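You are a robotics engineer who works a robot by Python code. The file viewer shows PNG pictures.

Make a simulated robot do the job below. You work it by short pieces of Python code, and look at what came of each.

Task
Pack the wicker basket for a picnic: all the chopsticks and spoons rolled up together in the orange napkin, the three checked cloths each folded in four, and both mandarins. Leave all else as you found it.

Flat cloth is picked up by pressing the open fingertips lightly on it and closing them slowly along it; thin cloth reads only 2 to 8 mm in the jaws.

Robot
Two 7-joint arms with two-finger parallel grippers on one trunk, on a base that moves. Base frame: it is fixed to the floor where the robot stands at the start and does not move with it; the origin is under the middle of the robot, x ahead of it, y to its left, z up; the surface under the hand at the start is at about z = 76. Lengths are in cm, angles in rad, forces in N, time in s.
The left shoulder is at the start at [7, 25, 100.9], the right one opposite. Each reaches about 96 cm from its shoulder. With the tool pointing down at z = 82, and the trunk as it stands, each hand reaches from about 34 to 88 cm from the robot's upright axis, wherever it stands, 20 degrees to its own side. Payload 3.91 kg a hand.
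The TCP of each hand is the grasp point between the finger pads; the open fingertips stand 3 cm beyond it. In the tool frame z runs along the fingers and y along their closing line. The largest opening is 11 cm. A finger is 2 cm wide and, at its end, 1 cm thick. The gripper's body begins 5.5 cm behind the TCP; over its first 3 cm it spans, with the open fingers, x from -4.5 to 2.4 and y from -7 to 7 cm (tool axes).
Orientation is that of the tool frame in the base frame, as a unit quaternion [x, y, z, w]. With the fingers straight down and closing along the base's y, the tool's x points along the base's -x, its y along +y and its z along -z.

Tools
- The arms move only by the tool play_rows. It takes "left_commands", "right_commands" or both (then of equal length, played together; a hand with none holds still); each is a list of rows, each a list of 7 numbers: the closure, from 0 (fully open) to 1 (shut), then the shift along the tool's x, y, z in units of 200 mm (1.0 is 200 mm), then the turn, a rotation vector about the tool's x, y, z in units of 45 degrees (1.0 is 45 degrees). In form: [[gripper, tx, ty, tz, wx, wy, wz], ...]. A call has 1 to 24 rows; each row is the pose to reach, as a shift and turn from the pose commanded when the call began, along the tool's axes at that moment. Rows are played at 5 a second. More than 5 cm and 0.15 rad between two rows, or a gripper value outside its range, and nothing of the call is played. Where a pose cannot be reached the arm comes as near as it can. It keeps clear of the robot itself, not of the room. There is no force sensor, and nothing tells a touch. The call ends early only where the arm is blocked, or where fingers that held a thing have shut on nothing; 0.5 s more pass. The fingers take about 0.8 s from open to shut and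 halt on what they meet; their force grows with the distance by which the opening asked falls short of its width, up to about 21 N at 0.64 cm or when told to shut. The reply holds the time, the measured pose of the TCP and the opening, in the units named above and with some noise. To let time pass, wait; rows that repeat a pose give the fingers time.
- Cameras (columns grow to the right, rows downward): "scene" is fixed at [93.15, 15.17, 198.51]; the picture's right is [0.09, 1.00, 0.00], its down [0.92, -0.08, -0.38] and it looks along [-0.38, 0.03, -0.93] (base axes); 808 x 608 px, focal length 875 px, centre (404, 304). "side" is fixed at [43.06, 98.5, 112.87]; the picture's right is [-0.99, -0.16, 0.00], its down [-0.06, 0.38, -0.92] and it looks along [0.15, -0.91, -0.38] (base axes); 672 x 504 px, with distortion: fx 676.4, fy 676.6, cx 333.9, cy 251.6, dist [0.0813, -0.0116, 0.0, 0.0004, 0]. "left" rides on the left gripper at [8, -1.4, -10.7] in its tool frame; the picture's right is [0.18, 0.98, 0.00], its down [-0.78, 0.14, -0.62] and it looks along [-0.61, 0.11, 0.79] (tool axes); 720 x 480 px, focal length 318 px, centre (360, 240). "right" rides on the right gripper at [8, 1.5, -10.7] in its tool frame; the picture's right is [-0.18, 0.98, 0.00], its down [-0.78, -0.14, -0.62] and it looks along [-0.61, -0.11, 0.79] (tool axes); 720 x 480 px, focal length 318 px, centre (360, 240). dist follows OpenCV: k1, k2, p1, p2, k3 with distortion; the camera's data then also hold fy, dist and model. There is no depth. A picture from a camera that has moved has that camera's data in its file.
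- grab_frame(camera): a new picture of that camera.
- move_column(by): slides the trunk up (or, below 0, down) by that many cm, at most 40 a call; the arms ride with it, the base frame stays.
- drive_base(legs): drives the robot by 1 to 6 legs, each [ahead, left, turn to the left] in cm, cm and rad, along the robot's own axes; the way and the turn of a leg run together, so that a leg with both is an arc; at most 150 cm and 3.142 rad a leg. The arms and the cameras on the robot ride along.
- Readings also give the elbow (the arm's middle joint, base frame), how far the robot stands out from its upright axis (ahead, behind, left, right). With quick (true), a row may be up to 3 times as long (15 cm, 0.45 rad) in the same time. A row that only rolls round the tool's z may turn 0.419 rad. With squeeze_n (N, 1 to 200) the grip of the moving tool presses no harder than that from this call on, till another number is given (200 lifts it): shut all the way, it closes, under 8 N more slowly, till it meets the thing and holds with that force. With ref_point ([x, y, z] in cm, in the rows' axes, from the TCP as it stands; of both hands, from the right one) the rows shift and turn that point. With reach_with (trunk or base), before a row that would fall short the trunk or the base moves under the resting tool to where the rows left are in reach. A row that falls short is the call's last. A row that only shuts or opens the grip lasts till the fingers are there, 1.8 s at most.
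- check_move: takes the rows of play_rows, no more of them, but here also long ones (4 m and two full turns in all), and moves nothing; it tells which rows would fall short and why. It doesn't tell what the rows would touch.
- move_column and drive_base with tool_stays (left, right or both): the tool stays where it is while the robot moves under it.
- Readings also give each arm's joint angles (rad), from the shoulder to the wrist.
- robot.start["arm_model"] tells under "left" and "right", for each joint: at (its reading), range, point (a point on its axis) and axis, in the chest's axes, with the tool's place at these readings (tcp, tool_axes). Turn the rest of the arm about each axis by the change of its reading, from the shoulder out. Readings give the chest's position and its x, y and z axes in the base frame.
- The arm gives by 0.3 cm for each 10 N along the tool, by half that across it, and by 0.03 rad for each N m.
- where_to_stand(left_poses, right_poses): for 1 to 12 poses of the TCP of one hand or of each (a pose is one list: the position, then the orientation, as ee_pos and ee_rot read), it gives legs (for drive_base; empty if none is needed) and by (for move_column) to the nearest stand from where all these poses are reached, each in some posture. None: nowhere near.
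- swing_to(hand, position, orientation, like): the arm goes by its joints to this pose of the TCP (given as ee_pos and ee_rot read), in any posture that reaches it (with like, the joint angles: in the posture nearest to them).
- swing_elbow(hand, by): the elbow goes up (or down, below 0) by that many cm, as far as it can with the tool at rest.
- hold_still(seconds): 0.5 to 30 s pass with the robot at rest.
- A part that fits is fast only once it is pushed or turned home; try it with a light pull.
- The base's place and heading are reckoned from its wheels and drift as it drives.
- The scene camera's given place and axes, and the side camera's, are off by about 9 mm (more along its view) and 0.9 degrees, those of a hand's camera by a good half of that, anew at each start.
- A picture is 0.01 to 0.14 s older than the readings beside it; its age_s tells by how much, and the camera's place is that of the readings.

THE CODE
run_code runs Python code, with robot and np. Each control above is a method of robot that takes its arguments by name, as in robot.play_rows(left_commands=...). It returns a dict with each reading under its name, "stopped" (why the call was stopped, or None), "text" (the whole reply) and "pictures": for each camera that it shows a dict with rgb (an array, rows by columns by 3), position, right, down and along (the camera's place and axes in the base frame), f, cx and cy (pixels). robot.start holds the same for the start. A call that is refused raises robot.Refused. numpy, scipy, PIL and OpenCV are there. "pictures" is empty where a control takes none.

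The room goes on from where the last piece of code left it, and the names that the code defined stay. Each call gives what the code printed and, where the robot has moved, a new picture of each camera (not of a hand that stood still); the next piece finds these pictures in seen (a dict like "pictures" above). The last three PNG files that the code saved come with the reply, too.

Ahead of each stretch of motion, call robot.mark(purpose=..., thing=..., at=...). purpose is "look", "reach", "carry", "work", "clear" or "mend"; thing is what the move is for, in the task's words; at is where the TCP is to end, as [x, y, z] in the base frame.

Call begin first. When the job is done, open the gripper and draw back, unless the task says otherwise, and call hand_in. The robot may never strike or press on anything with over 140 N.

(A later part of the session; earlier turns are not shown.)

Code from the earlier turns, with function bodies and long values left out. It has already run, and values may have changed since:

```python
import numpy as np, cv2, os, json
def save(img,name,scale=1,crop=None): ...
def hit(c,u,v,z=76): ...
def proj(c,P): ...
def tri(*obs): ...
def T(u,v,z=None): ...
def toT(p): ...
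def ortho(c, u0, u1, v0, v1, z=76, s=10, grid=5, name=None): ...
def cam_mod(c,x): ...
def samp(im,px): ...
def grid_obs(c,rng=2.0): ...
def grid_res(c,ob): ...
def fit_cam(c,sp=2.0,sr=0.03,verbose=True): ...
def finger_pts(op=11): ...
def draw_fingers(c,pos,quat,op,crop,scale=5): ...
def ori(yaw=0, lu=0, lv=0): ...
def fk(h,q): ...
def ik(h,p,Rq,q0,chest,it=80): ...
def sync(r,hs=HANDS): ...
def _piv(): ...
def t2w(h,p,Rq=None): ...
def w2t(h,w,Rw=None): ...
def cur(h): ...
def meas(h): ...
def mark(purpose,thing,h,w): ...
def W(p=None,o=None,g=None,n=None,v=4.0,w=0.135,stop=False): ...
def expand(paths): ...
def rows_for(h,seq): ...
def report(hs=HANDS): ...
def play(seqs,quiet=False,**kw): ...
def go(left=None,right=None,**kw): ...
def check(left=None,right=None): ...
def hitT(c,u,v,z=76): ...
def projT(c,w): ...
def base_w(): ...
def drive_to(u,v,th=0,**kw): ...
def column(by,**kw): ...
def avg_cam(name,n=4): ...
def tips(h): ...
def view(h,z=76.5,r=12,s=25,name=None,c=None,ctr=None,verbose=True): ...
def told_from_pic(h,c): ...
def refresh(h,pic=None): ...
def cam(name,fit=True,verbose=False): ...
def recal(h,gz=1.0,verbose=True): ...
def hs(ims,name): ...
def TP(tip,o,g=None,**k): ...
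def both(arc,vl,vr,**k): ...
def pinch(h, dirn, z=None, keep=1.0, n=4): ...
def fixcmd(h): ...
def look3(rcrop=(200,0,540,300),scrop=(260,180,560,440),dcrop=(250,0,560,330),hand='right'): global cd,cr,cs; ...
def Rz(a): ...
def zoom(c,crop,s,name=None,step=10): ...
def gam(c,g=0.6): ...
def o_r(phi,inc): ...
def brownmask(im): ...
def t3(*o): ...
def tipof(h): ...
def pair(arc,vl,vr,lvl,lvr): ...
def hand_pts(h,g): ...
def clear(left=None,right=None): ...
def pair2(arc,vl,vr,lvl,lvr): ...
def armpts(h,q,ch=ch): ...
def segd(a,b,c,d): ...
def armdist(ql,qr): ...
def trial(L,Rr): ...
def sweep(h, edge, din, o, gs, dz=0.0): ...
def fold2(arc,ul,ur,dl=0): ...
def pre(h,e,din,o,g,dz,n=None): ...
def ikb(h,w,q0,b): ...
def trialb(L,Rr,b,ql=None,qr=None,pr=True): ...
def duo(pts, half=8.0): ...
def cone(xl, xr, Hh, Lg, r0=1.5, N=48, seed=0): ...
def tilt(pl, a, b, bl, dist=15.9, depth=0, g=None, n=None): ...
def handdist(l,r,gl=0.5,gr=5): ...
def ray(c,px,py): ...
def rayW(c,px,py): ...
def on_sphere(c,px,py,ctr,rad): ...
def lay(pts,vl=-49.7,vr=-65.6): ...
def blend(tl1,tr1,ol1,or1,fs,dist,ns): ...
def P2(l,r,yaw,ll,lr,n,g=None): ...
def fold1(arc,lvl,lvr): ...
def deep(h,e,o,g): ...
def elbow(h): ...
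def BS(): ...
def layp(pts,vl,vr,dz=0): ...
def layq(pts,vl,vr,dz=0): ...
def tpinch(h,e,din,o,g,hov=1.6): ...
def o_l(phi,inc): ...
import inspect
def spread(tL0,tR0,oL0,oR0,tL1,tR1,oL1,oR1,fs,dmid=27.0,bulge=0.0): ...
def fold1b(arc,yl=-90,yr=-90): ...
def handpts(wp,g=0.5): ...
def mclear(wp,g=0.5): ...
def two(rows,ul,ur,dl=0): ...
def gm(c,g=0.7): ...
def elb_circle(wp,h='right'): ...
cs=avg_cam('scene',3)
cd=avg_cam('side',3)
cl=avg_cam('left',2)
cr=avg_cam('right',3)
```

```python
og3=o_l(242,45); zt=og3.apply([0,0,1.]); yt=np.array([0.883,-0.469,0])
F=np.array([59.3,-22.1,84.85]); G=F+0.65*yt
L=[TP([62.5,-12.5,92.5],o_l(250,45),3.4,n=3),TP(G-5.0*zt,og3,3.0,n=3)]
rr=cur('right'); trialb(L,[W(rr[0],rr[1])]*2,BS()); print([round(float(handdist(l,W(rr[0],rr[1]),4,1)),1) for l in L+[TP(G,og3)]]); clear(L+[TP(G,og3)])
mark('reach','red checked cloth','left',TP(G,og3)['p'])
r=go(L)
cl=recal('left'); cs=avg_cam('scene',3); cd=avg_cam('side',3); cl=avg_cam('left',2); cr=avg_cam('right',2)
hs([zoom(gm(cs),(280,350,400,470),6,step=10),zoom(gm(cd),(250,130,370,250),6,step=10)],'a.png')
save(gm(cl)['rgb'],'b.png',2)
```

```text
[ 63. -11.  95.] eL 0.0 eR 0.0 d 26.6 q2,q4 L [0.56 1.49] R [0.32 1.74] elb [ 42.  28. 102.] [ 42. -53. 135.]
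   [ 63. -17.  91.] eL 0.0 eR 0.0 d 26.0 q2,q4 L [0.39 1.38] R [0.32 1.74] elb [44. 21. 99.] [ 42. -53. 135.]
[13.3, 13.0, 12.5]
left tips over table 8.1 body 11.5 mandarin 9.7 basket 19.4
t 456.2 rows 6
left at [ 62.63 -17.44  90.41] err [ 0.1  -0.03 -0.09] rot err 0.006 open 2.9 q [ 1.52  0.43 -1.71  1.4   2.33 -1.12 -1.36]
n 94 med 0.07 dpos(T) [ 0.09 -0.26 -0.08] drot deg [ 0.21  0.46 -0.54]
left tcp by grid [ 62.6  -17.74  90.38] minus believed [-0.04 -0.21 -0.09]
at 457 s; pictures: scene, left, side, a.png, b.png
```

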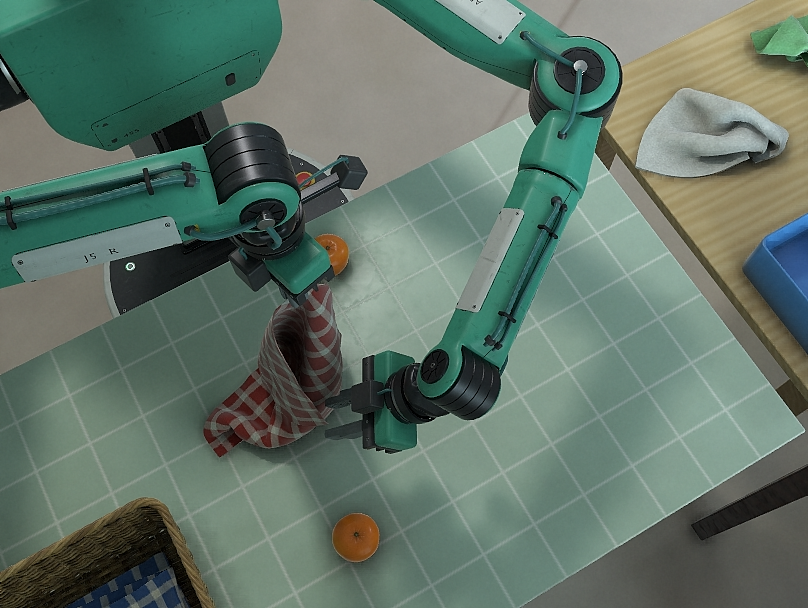

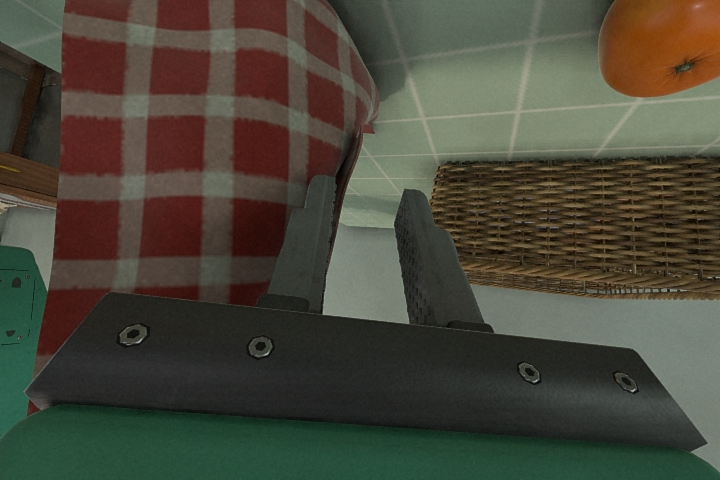

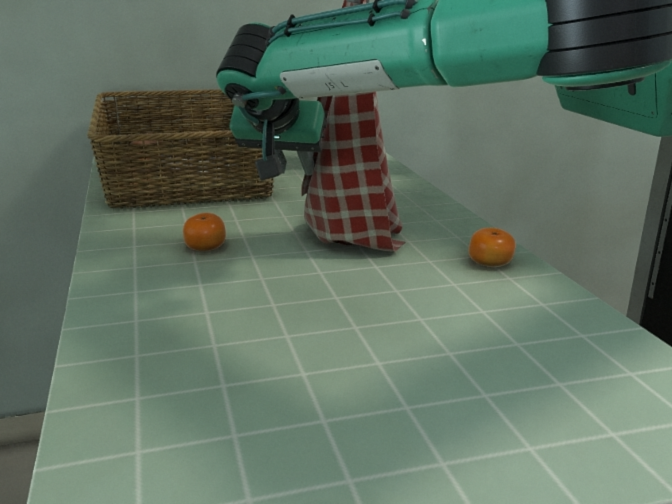

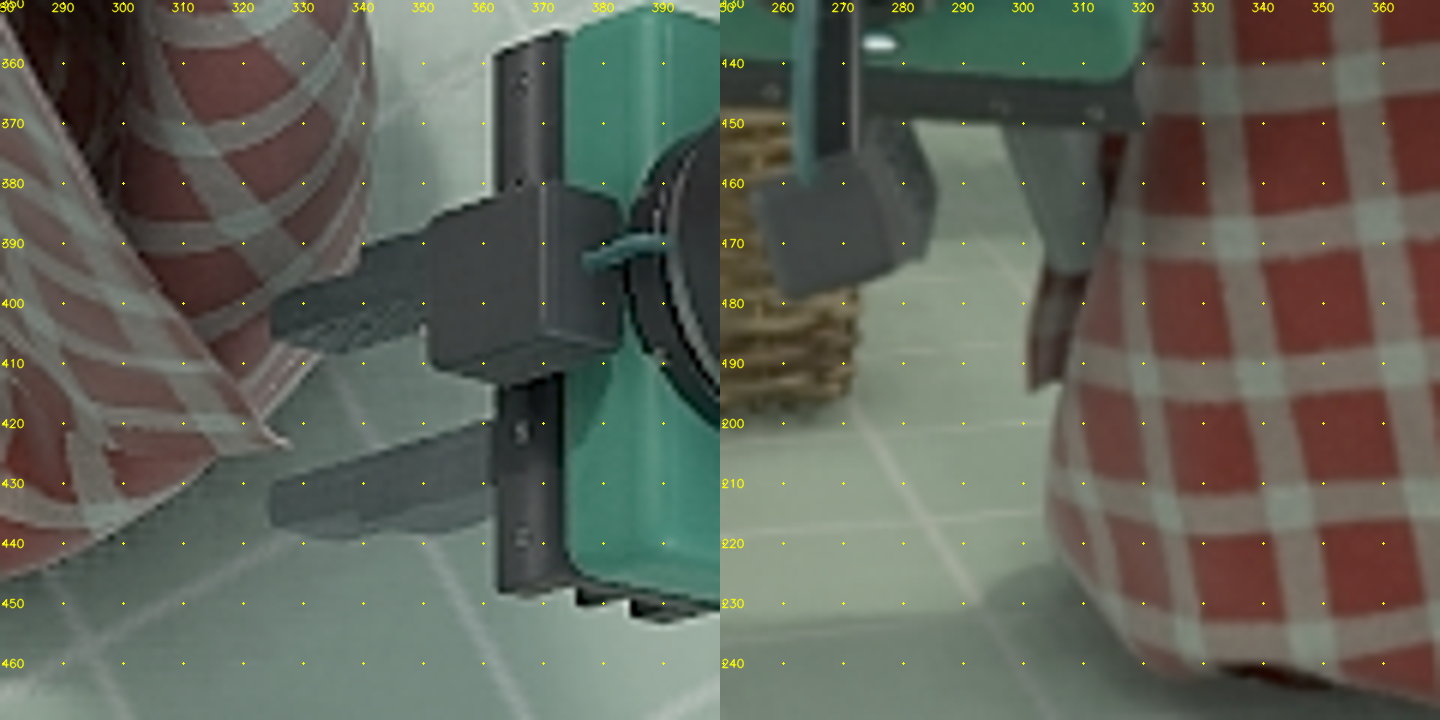

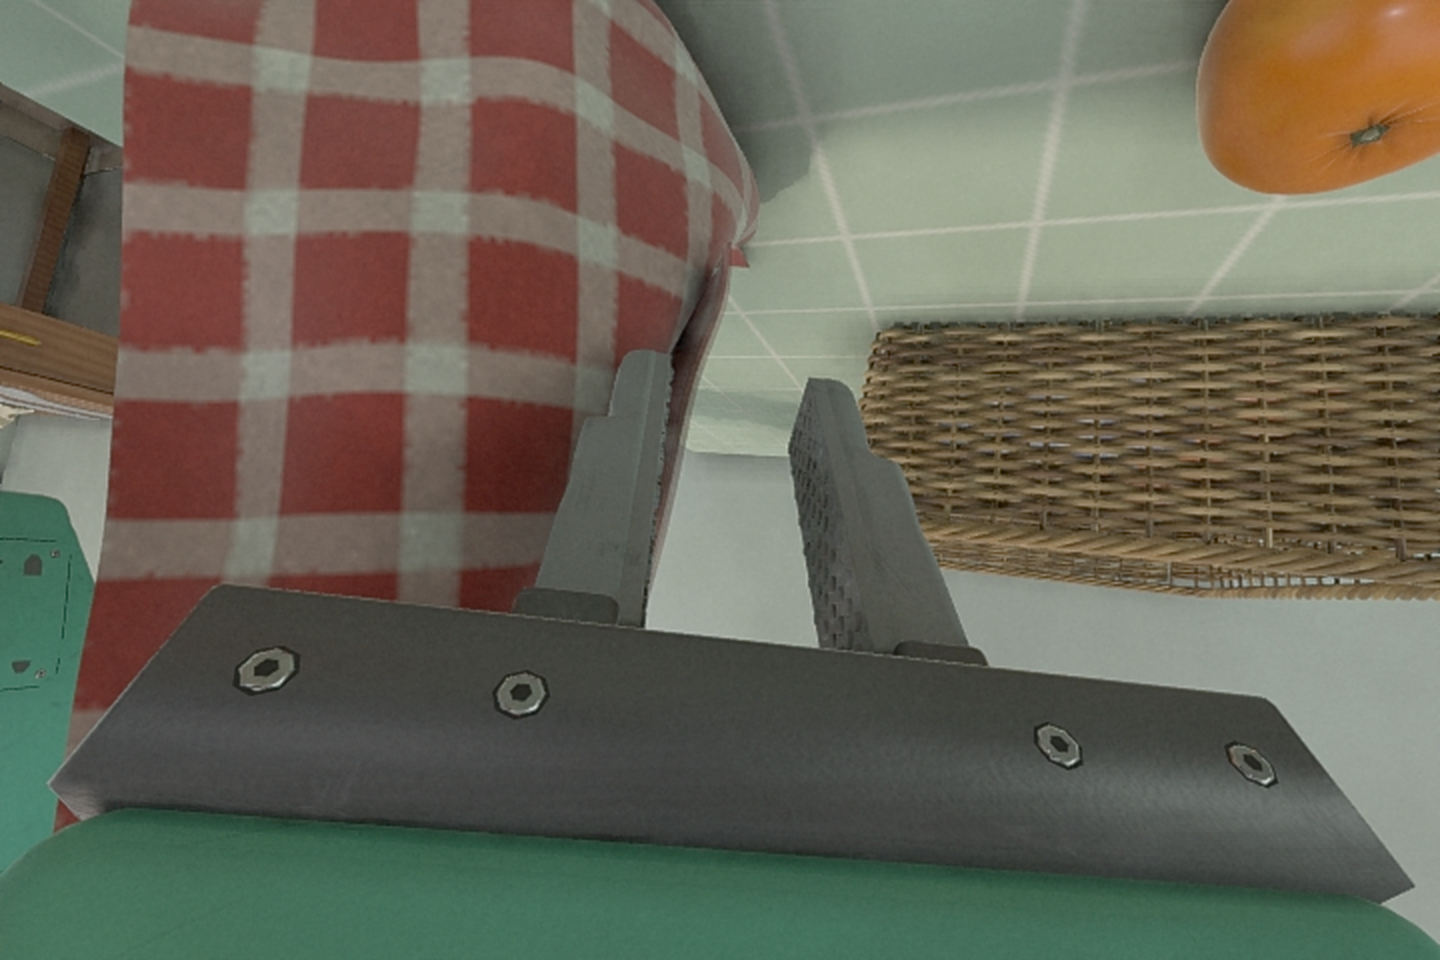

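```python
w,o=meas('left')
for nm,P in [('C4',t3((cs,327.5,423.5),(cd,301.5,195),(cl,365,123))[0]),('e85',np.array([60.42,-20.27,85.77])),('e88',np.array([59.75,-20.6,88.75])),('x1',np.array([59.73,-21.31,85.43])),('ridge',np.array([59.2,-19.5,85]))]:
    print(nm,P,o.inv().apply(P-w))
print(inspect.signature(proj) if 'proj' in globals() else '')
for px in [(365,123),(364,140),(356,170),(346,200),(341,230),(333,270)]:
    o_,d_=rayW(cl,*px); a=o.inv().apply(o_-w); d=o.inv().apply(d_)
    # hit with the vertical plane through C4, normal to the approach
    n=np.array([np.cos(np.radians(62)),np.sin(np.radians(62)),0]); 
    for off in (0,-1):
        t=((np.array([60.7,-19.93,84])-o_)@n+off)/(d_@n); print(px,off,(a+t*d).round(2),(o_+t*d_).round(1))
zoom(gm(cl),(300,100,420,260),7,'a.png')
```

```text
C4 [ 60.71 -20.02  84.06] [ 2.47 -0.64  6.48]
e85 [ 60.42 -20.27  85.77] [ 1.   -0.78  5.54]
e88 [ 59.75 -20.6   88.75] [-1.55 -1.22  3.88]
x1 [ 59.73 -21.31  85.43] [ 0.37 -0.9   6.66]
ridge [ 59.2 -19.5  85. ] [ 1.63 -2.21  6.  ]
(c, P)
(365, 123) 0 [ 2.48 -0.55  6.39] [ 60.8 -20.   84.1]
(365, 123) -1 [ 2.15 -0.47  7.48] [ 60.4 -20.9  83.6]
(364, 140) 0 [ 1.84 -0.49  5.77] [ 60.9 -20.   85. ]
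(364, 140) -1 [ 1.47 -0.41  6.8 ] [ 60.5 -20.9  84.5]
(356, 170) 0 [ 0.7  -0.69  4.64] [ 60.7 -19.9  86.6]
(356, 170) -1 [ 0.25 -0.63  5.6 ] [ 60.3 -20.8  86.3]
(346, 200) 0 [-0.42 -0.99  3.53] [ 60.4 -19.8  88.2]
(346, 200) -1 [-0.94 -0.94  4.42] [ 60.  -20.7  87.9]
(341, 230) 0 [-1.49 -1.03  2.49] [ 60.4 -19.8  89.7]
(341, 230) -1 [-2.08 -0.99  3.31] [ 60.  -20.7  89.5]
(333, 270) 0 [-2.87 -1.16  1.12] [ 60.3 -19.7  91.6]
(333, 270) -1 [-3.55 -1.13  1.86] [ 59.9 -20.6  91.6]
at 457 s; pictures: a.png
```

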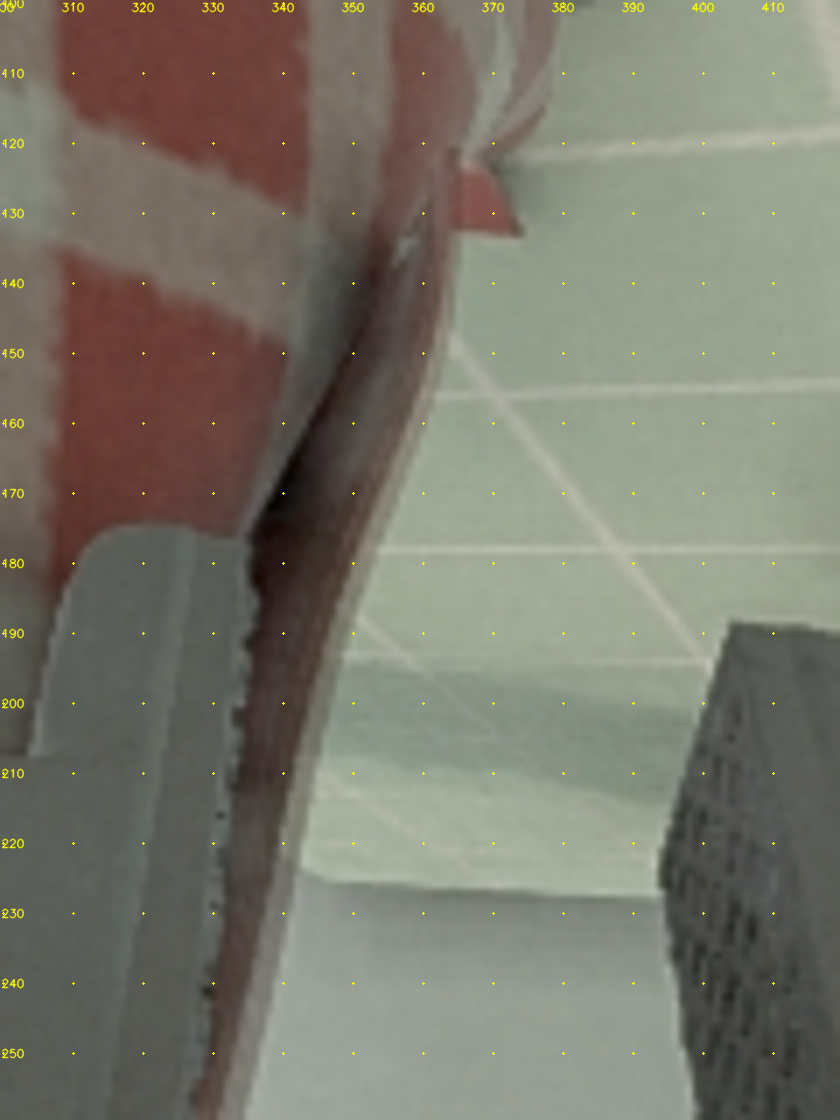

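```python
p0,o0=cur('left')
L=[W(p0+o0.apply([0.6,-0.12,0.5]),o0,n=1),W(p0+o0.apply([0.7,-0.12,5.2]),o0,n=4)]
mark('reach','red checked cloth','left',L[-1]['p'])
r=go(L)
cs=avg_cam('scene',3); cd=avg_cam('side',3); cl=avg_cam('left',2); cr=avg_cam('right',2)
hs([zoom(gm(cs),(260,350,380,470),6,step=10),zoom(gm(cd),(250,130,370,250),6,step=10)],'a.png')
zoom(gm(cl),(270,100,450,320),5,'b.png'); zoom(gm(cr),(320,40,460,200),6,'c.png')
```

```text
t 458.3 rows 5
left at [ 61.01 -20.39  86.09] err [ 0.12 -0.01 -0.16] rot err 0.004 open 2.9 q [ 1.46  0.39 -1.74  1.4   2.29 -1.04 -1.35]
at 459 s; pictures: scene, left, side, a.png, b.png, c.png
```

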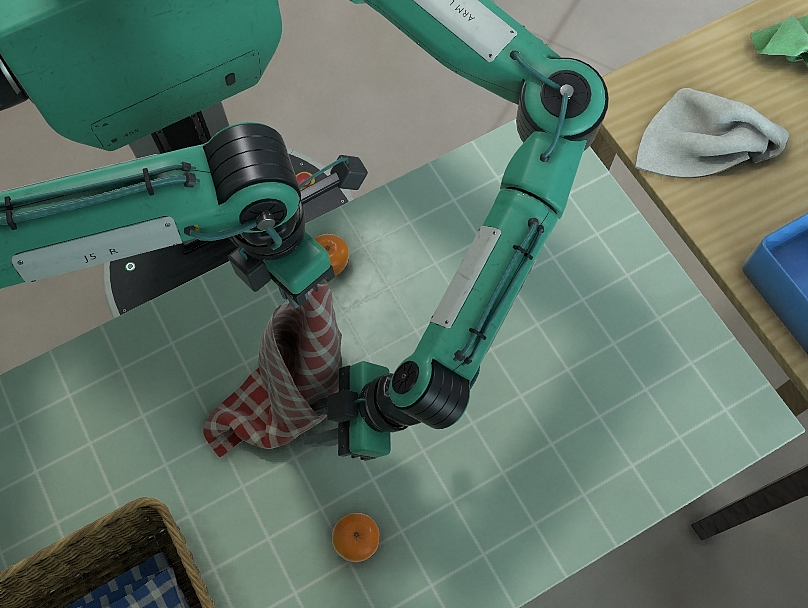

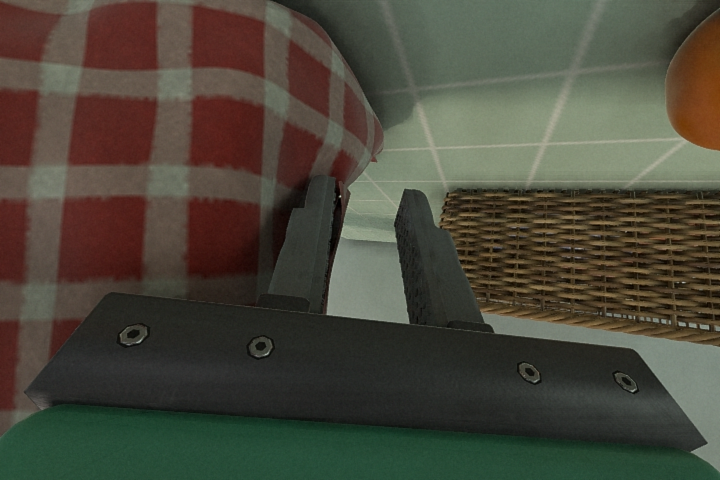

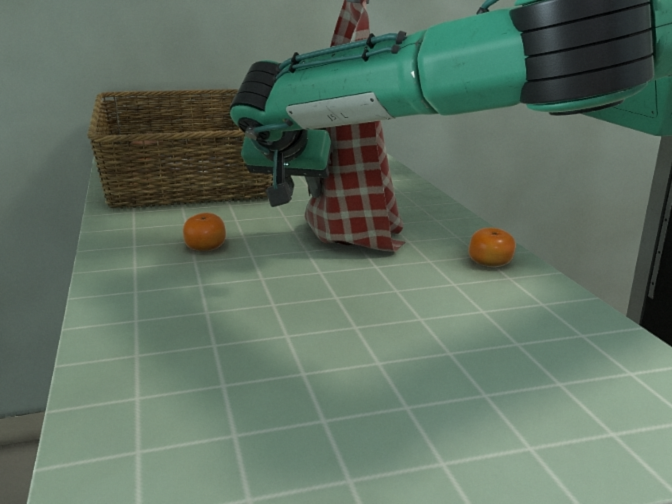

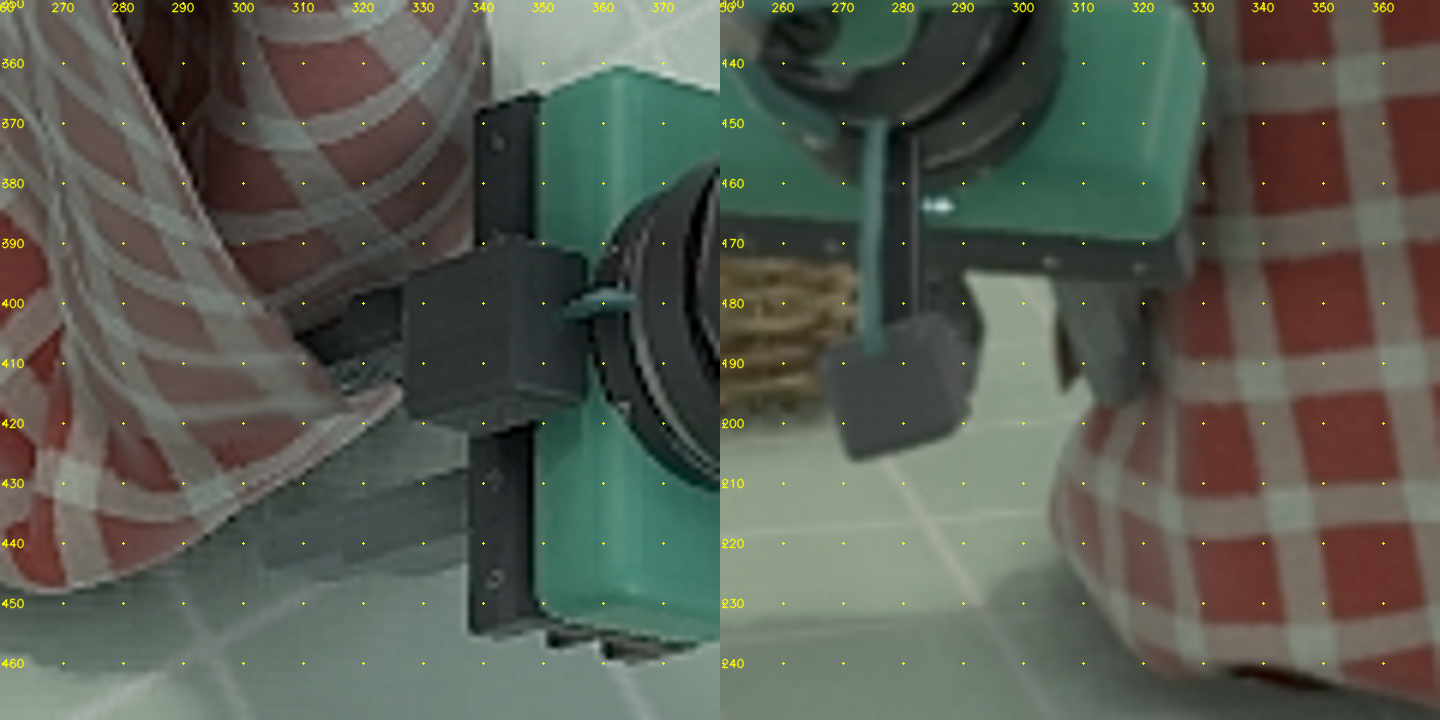

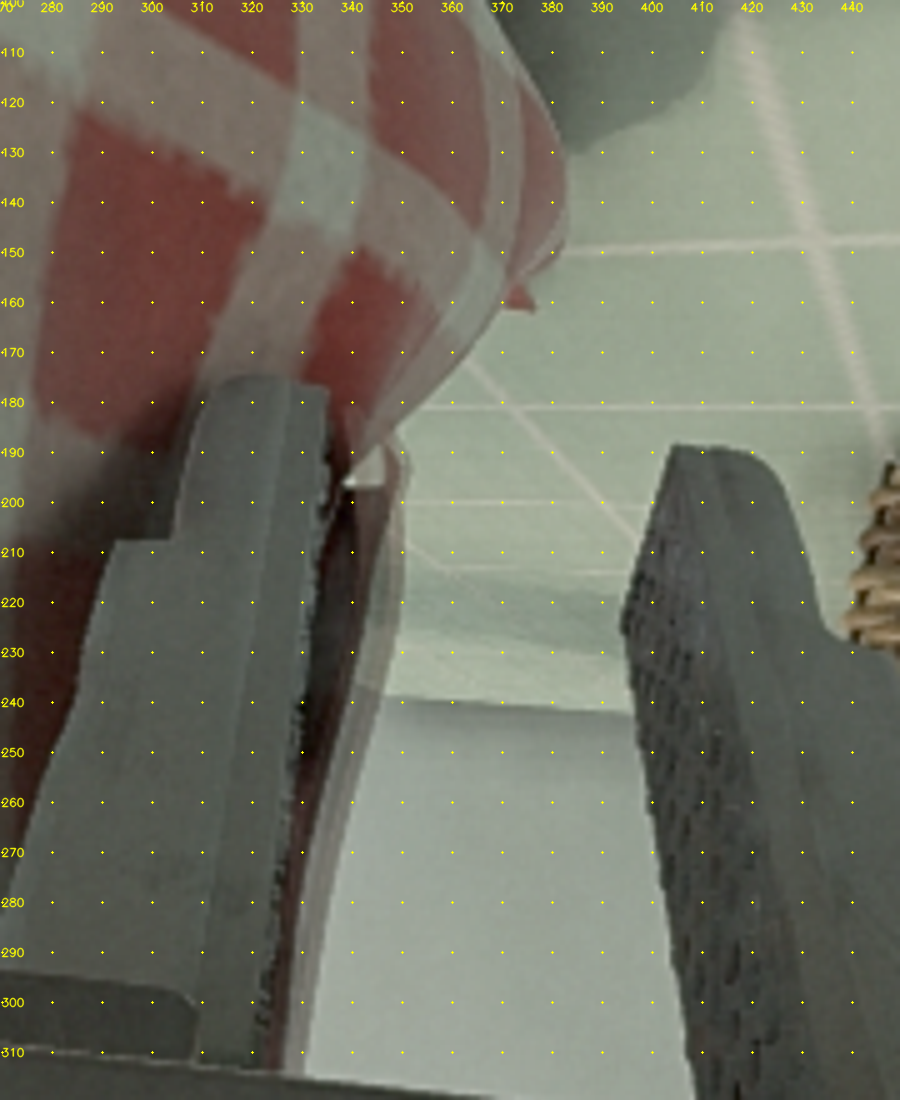

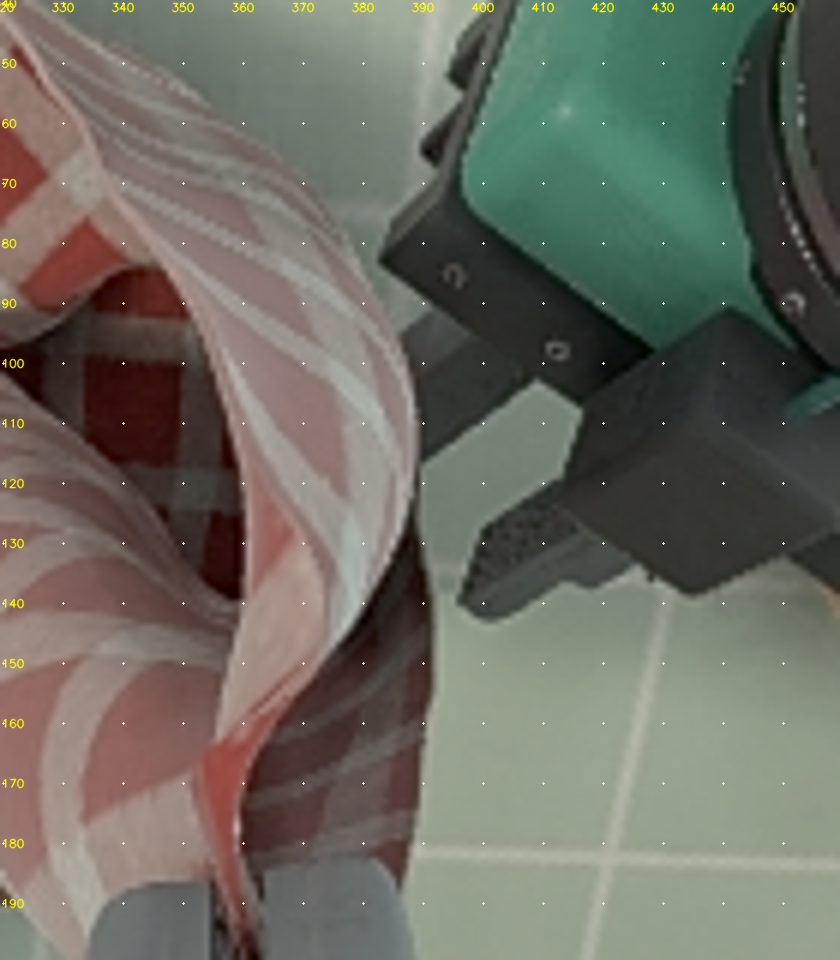

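```python
w,o=meas('left')
for px in [(348,186),(350,196)]:
    P,e=t3((cd,307,194.5),(cl,*px)); print(P,e,o.inv().apply(P-w))
for px in [(316,418),(320,419),(317,422)]:
    P,e=t3((cd,307,194.5),(cs,*px)); print(P,e,o.inv().apply(P-w))
# flap plane y=-1.1: edge points from the scene picture
for px in [(316,417),(310,408),(303,399),(296,388)]:
    o_,d_=rayW(cs,*px); a=o.inv().apply(o_-w); d=o.inv().apply(d_)
    print(px,[ (a+(y-a[1])/d[1]*d).round(1) for y in (-0.9,-1.3)])
hs([zoom(gm(cs),(285,385,345,445),12,step=5),zoom(gm(cd),(290,165,335,225),12,step=5)],'a.png')
```

```text
[ 59.66 -20.63  83.84] [0.01, 0.01] [ 1.11 -1.13  2.14]
[ 59.62 -20.94  83.96] [0.2, 0.2] [ 0.82 -1.02  2.26]
[ 59.38 -21.    83.78] [0.19, 0.19] [ 0.83 -1.2   2.51]
[ 59.63 -20.58  83.88] [0.04, 0.04] [ 1.1  -1.17  2.09]
[ 59.63 -21.09  83.69] [0.08, 0.08] [ 0.92 -0.94  2.55]
(316, 417) [array([-0.7, -0.9,  0.7]), array([ 0.2, -1.3,  1.9])]
(310, 408) [array([-4.1, -0.9, -2.2]), array([-3.2, -1.3, -1.1])]
(303, 399) [array([-7.4, -0.9, -4.8]), array([-6.5, -1.3, -3.7])]
(296, 388) [array([-10.9,  -0.9,  -7.9]), array([-10.1,  -1.3,  -6.9])]
at 459 s; pictures: a.png
```

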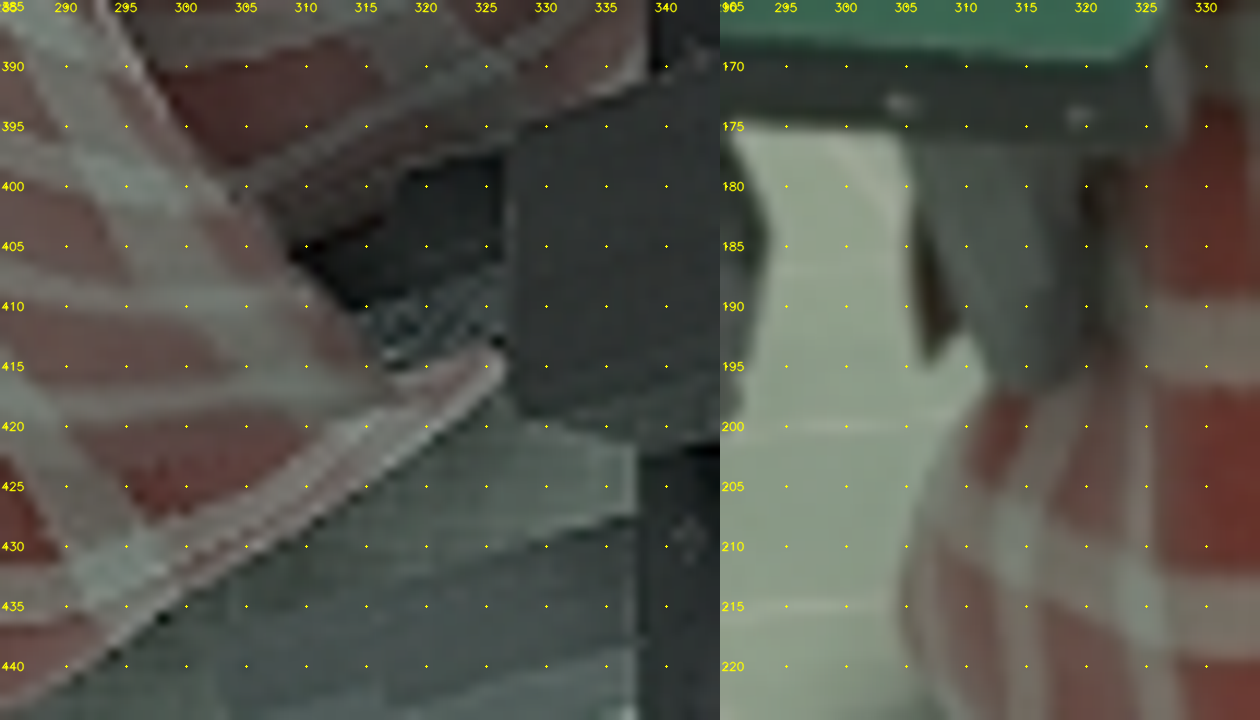

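```python
p0,o0=cur('left')
L=[W(p0+o0.apply([0,-0.85,0.35]),o0,0,n=5),W(None,None,0,n=1)]
r=go(L)
cs=avg_cam('scene',3); cd=avg_cam('side',3); cl=avg_cam('left',2)
hs([zoom(gm(cs),(260,350,380,470),6,step=10),zoom(gm(cd),(250,130,370,250),6,step=10)],'a.png')
zoom(gm(cl),(270,100,450,320),5,'b.png')
print(tipof('left'),tipof('right'),np.linalg.norm(tipof('left')-tipof('right')))
```

```text
t 460.2 rows 6
left at [ 60.14 -20.24  85.89] err [ 0.11 -0.04 -0.12] rot err 0.005 open 0.2 q [ 1.46  0.4  -1.75  1.44  2.28 -1.02 -1.33]
[ 59.03 -22.07  83.88] [ 53.56 -17.59 110.52] 27.565615557607135
at 460 s; pictures: scene, left, side, a.png, b.png
```

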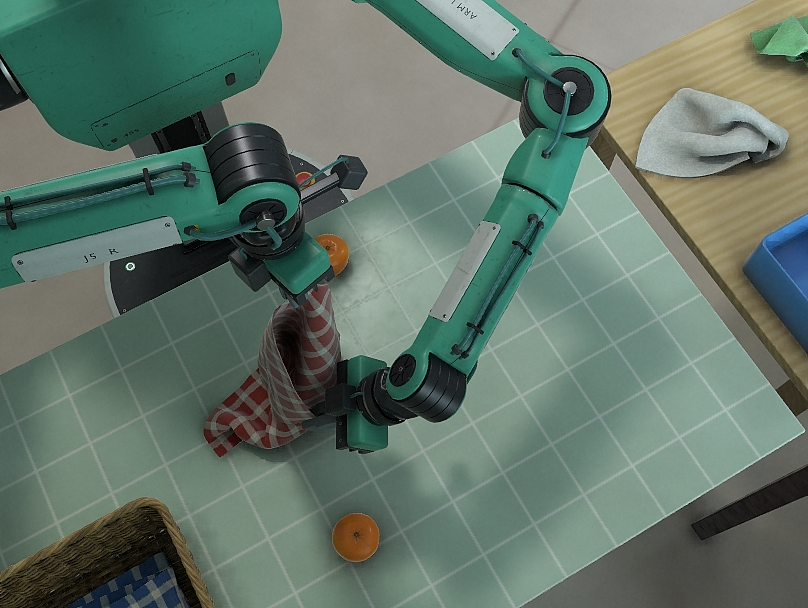

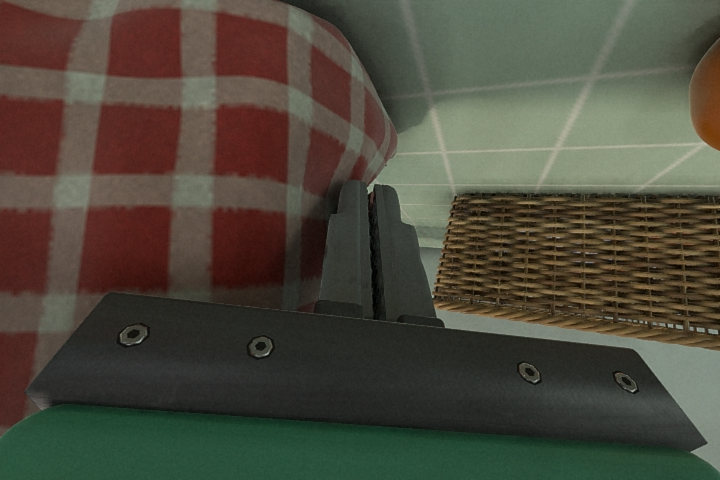

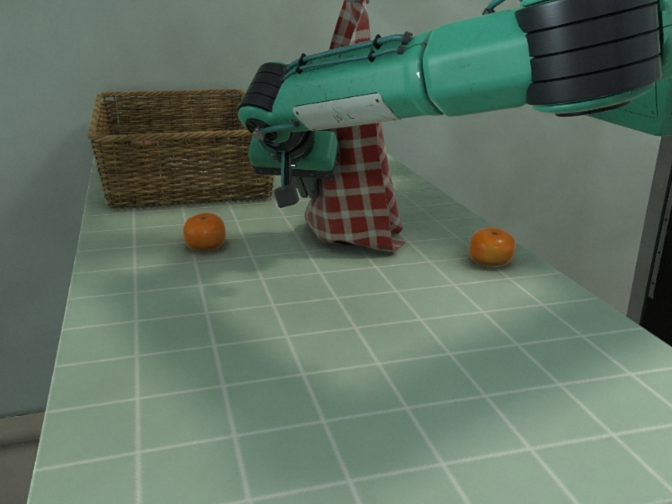

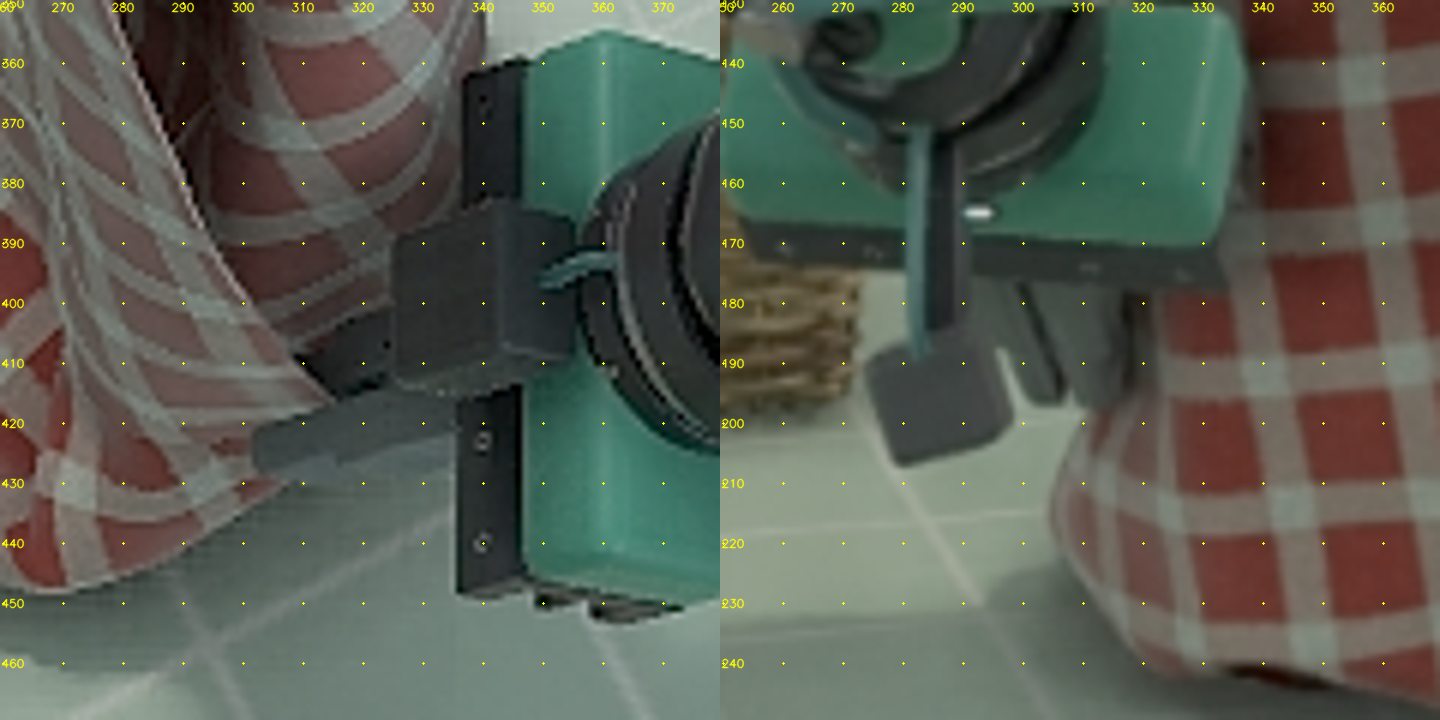

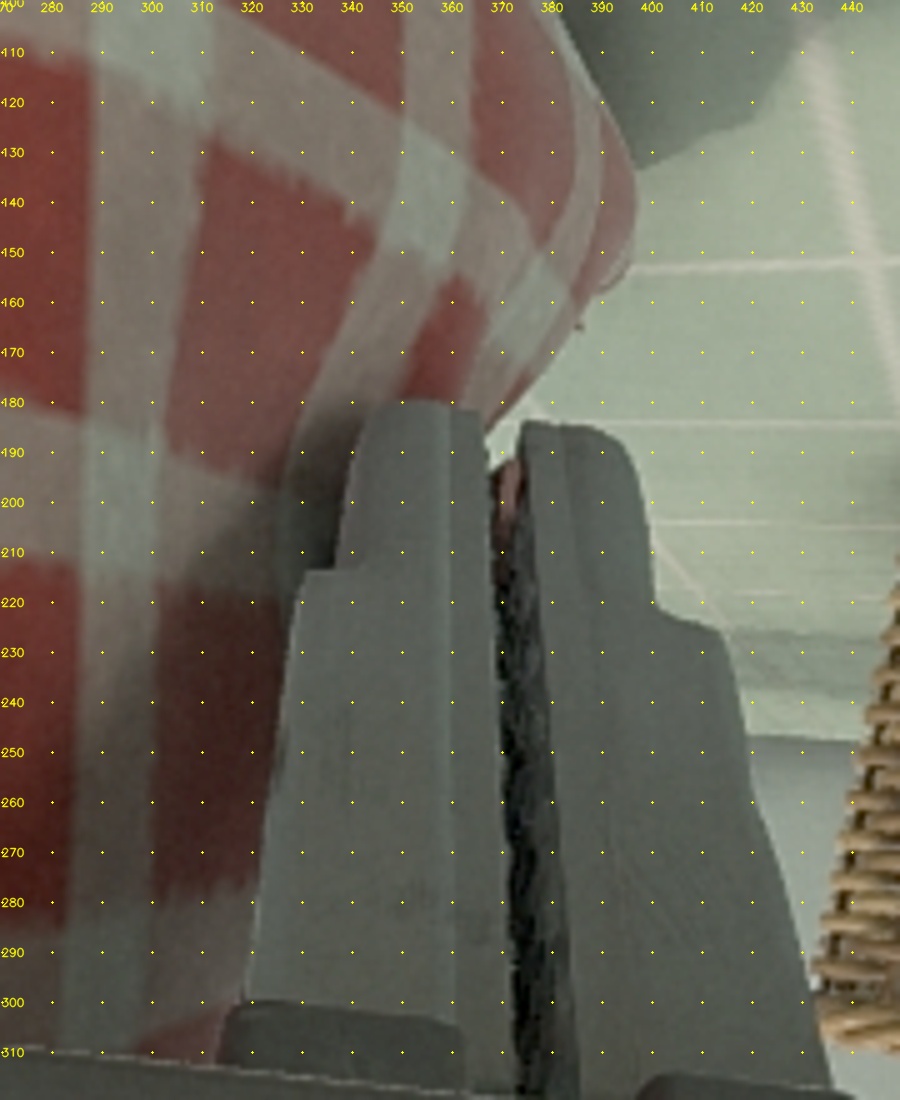

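```python
oL0=cur('left')[1]; oR0=cur('right')[1]; tL0=tipof('left'); tR0=tipof('right')
oL1=ori(-90,-23,-27)
fs=[(.08,2),(.2,3),(.35,3),(.5,3),(.65,3),(.8,3),(.92,3),(1,3)]
L,Rr=spread(tL0,tR0,oL0,oR0,[48,-0.2,121.5],[48,-26.2,121.5],oL1,oR0,fs,dmid=25.0,bulge=2.0)
for i,(f,n) in enumerate(fs):
    tip=Rr[i]['p']+Rr[i]['o'].apply([0,0,3.])
    Rr[i]=TP(tip,ori(-75+165*f,-5-18*f,-24*f*f),n=n)
    print((L[i]['p']+L[i]['o'].apply([0,0,3.])).round(1),tip.round(1))
trialb(L,Rr,BS()); print([round(float(handdist(l,r_,.5,.5)),1) for l,r_ in zip(L,Rr)])
check(L,Rr)
```

```text
[ 58.9 -18.9  85.7] [ 53.1 -18.3 111.4]
[ 58.6 -14.7  88.6] [ 52.4 -19.3 112.7]
[57.9 -9.9 92.2] [ 51.6 -20.6 114.4]
[56.6 -5.7 97.3] [ 50.8 -21.9 116. ]
[ 54.6  -2.7 103.7] [ 49.9 -23.2 117.7]
[ 52.   -0.7 110.9] [ 49.1 -24.5 119.3]
[ 49.7  -0.  117.1] [ 48.4 -25.5 120.6]
[ 48.   -0.2 121.5] [ 48.  -26.2 121.5]
   [ 60. -17.  88.] eL 0.0 eR 0.0 d 25.4 q2,q4 L [0.46 1.54] R [0.35 1.77] elb [ 43.  24. 100.] [ 42. -54. 134.]
   [ 59. -13.  91.] eL 0.0 eR 0.0 d 24.0 q2,q4 L [0.55 1.68] R [0.39 1.81] elb [ 43.  27. 104.] [ 42. -56. 133.]
   [58. -9. 95.] eL 0.0 eR 0.0 d 23.4 q2,q4 L [0.65 1.82] R [0.45 1.87] elb [ 42.  30. 110.] [ 41. -58. 133.]
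   [ 56.  -5. 100.] eL 0.0 eR 0.0 d 22.7 q2,q4 L [0.7  1.94] R [0.52 1.93] elb [ 40.  32. 117.] [ 40. -60. 132.]
   [ 54.  -3. 107.] eL 0.0 eR 0.0 d 22.1 q2,q4 L [0.7  2.02] R [0.59 1.99] elb [ 38.  32. 125.] [ 39. -63. 131.]
   [ 51.  -1. 114.] eL 0.0 eR 0.0 d 22.1 q2,q4 L [0.65 2.06] R [0.67 2.04] elb [ 35.  30. 133.] [ 38. -66. 130.]
   [ 49.  -1. 120.] eL 0.0 eR 0.0 d 22.4 q2,q4 L [0.58 2.04] R [0.74 2.08] elb [ 32.  28. 138.] [ 37. -68. 128.]
   [ 47.  -2. 124.] eL 0.0 eR 0.0 d 22.6 q2,q4 L [0.51 2.01] R [0.79 2.11] elb [ 30.  25. 142.] [ 36. -70. 127.]
[12.0, 11.5, 11.2, 9.7, 9.7, 11.5, 11.9, 12.5]
27 rows: every row is in reach
at 460 s; pictures: scene, side
```

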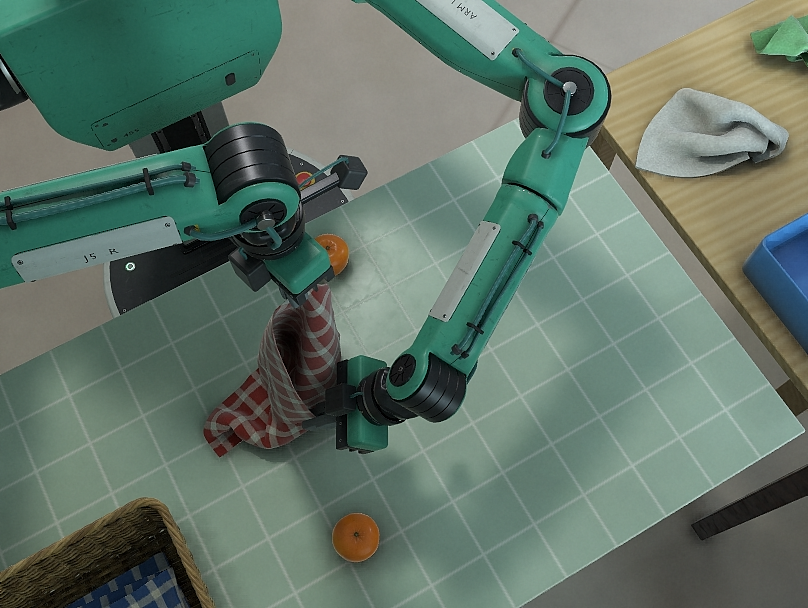

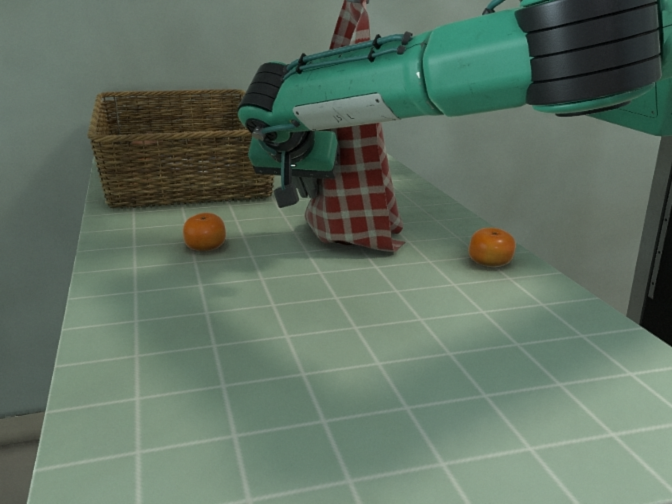

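```python
mark('work','red checked cloth','left',L[-1]['p'])
r=go(L,Rr)
cl=recal('left'); cr=recal('right')
print(tipof('left'),tipof('right'),elbow('right'))
```

```text
t 467.9 rows 27
left at [ 47.12  -1.6  123.89] err [ 0.16 -0.03 -0.07] rot err 0.006 open 0.2 q [ 2.66  0.46 -2.    2.    2.   -1.73 -0.26]
right at [ 47.05 -27.43 123.9 ] err [ 0.12 -0.01 -0.12] rot err 0.003 open 0.26 q [ 1.97  0.79 -1.18  2.13  1.85 -1.49 -0.17]
n 324 med 0.03 dpos(T) [0.24 0.51 0.89] drot deg [-0.09  0.29 -0.07]
left tcp by grid [ 47.32  -1.25 124.76] minus believed [0.18 0.48 0.86]
n 276 med 0.03 dpos(T) [-0.46 -0.47  0.2 ] drot deg [-0.18 -0.58 -0.49]
right tcp by grid [ 46.71 -27.77 124.21] minus believed [-0.3  -0.52  0.21]
[ 48.18   0.28 122.36] [ 47.7  -26.72 121.71] [ 36.69 -69.55 125.66]
at 468 s; pictures: scene, right, left, side
```

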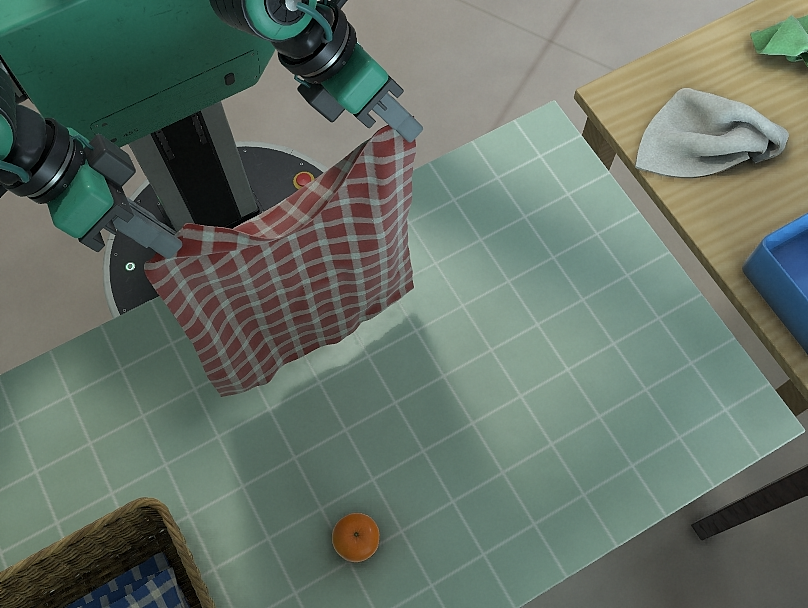

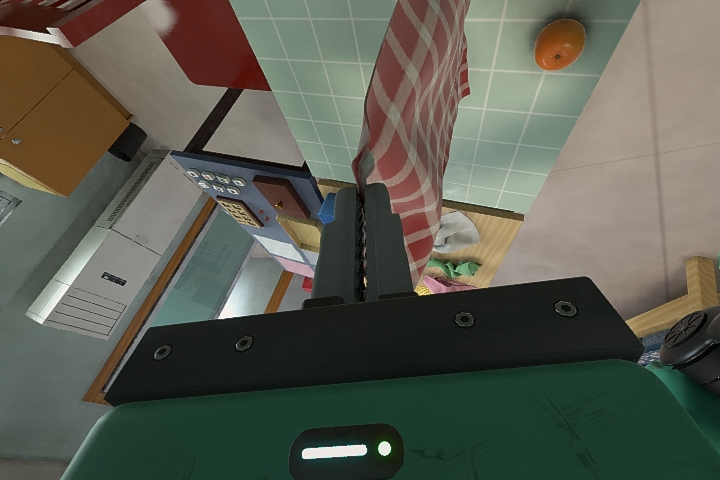

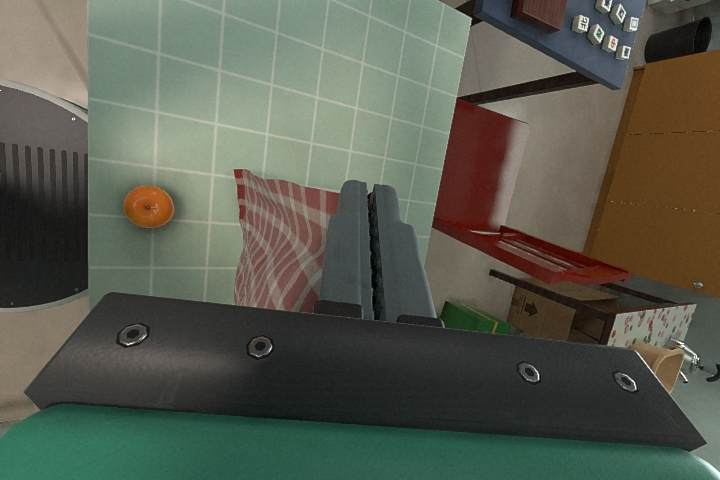

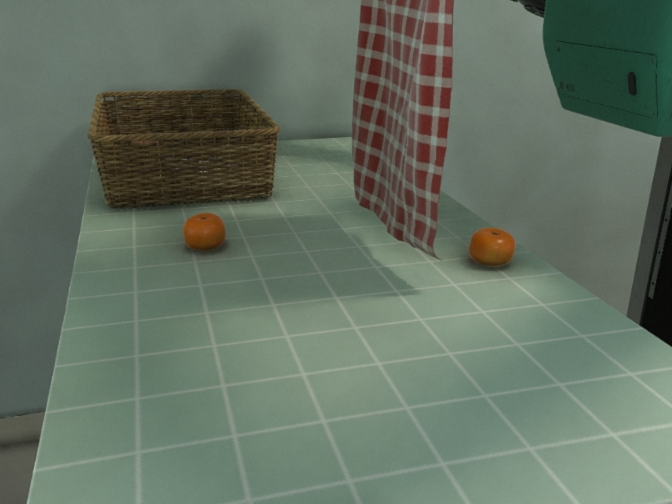

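```python
cs=avg_cam('scene',2); cd=avg_cam('side',2); cl=avg_cam('left',2); cr=avg_cam('right',2)
zoom(gm(cs),(140,90,460,420),3,'a.png',step=20)
b=zoom(gm(cd),(330,160,480,280),6); c=zoom(gm(cl),(190,120,310,240),6); hs([b,c],'b.png')
save(gm(cr)['rgb'],'c.png',2)
```

```text
at 469 s; pictures: a.png, b.png, c.png
```

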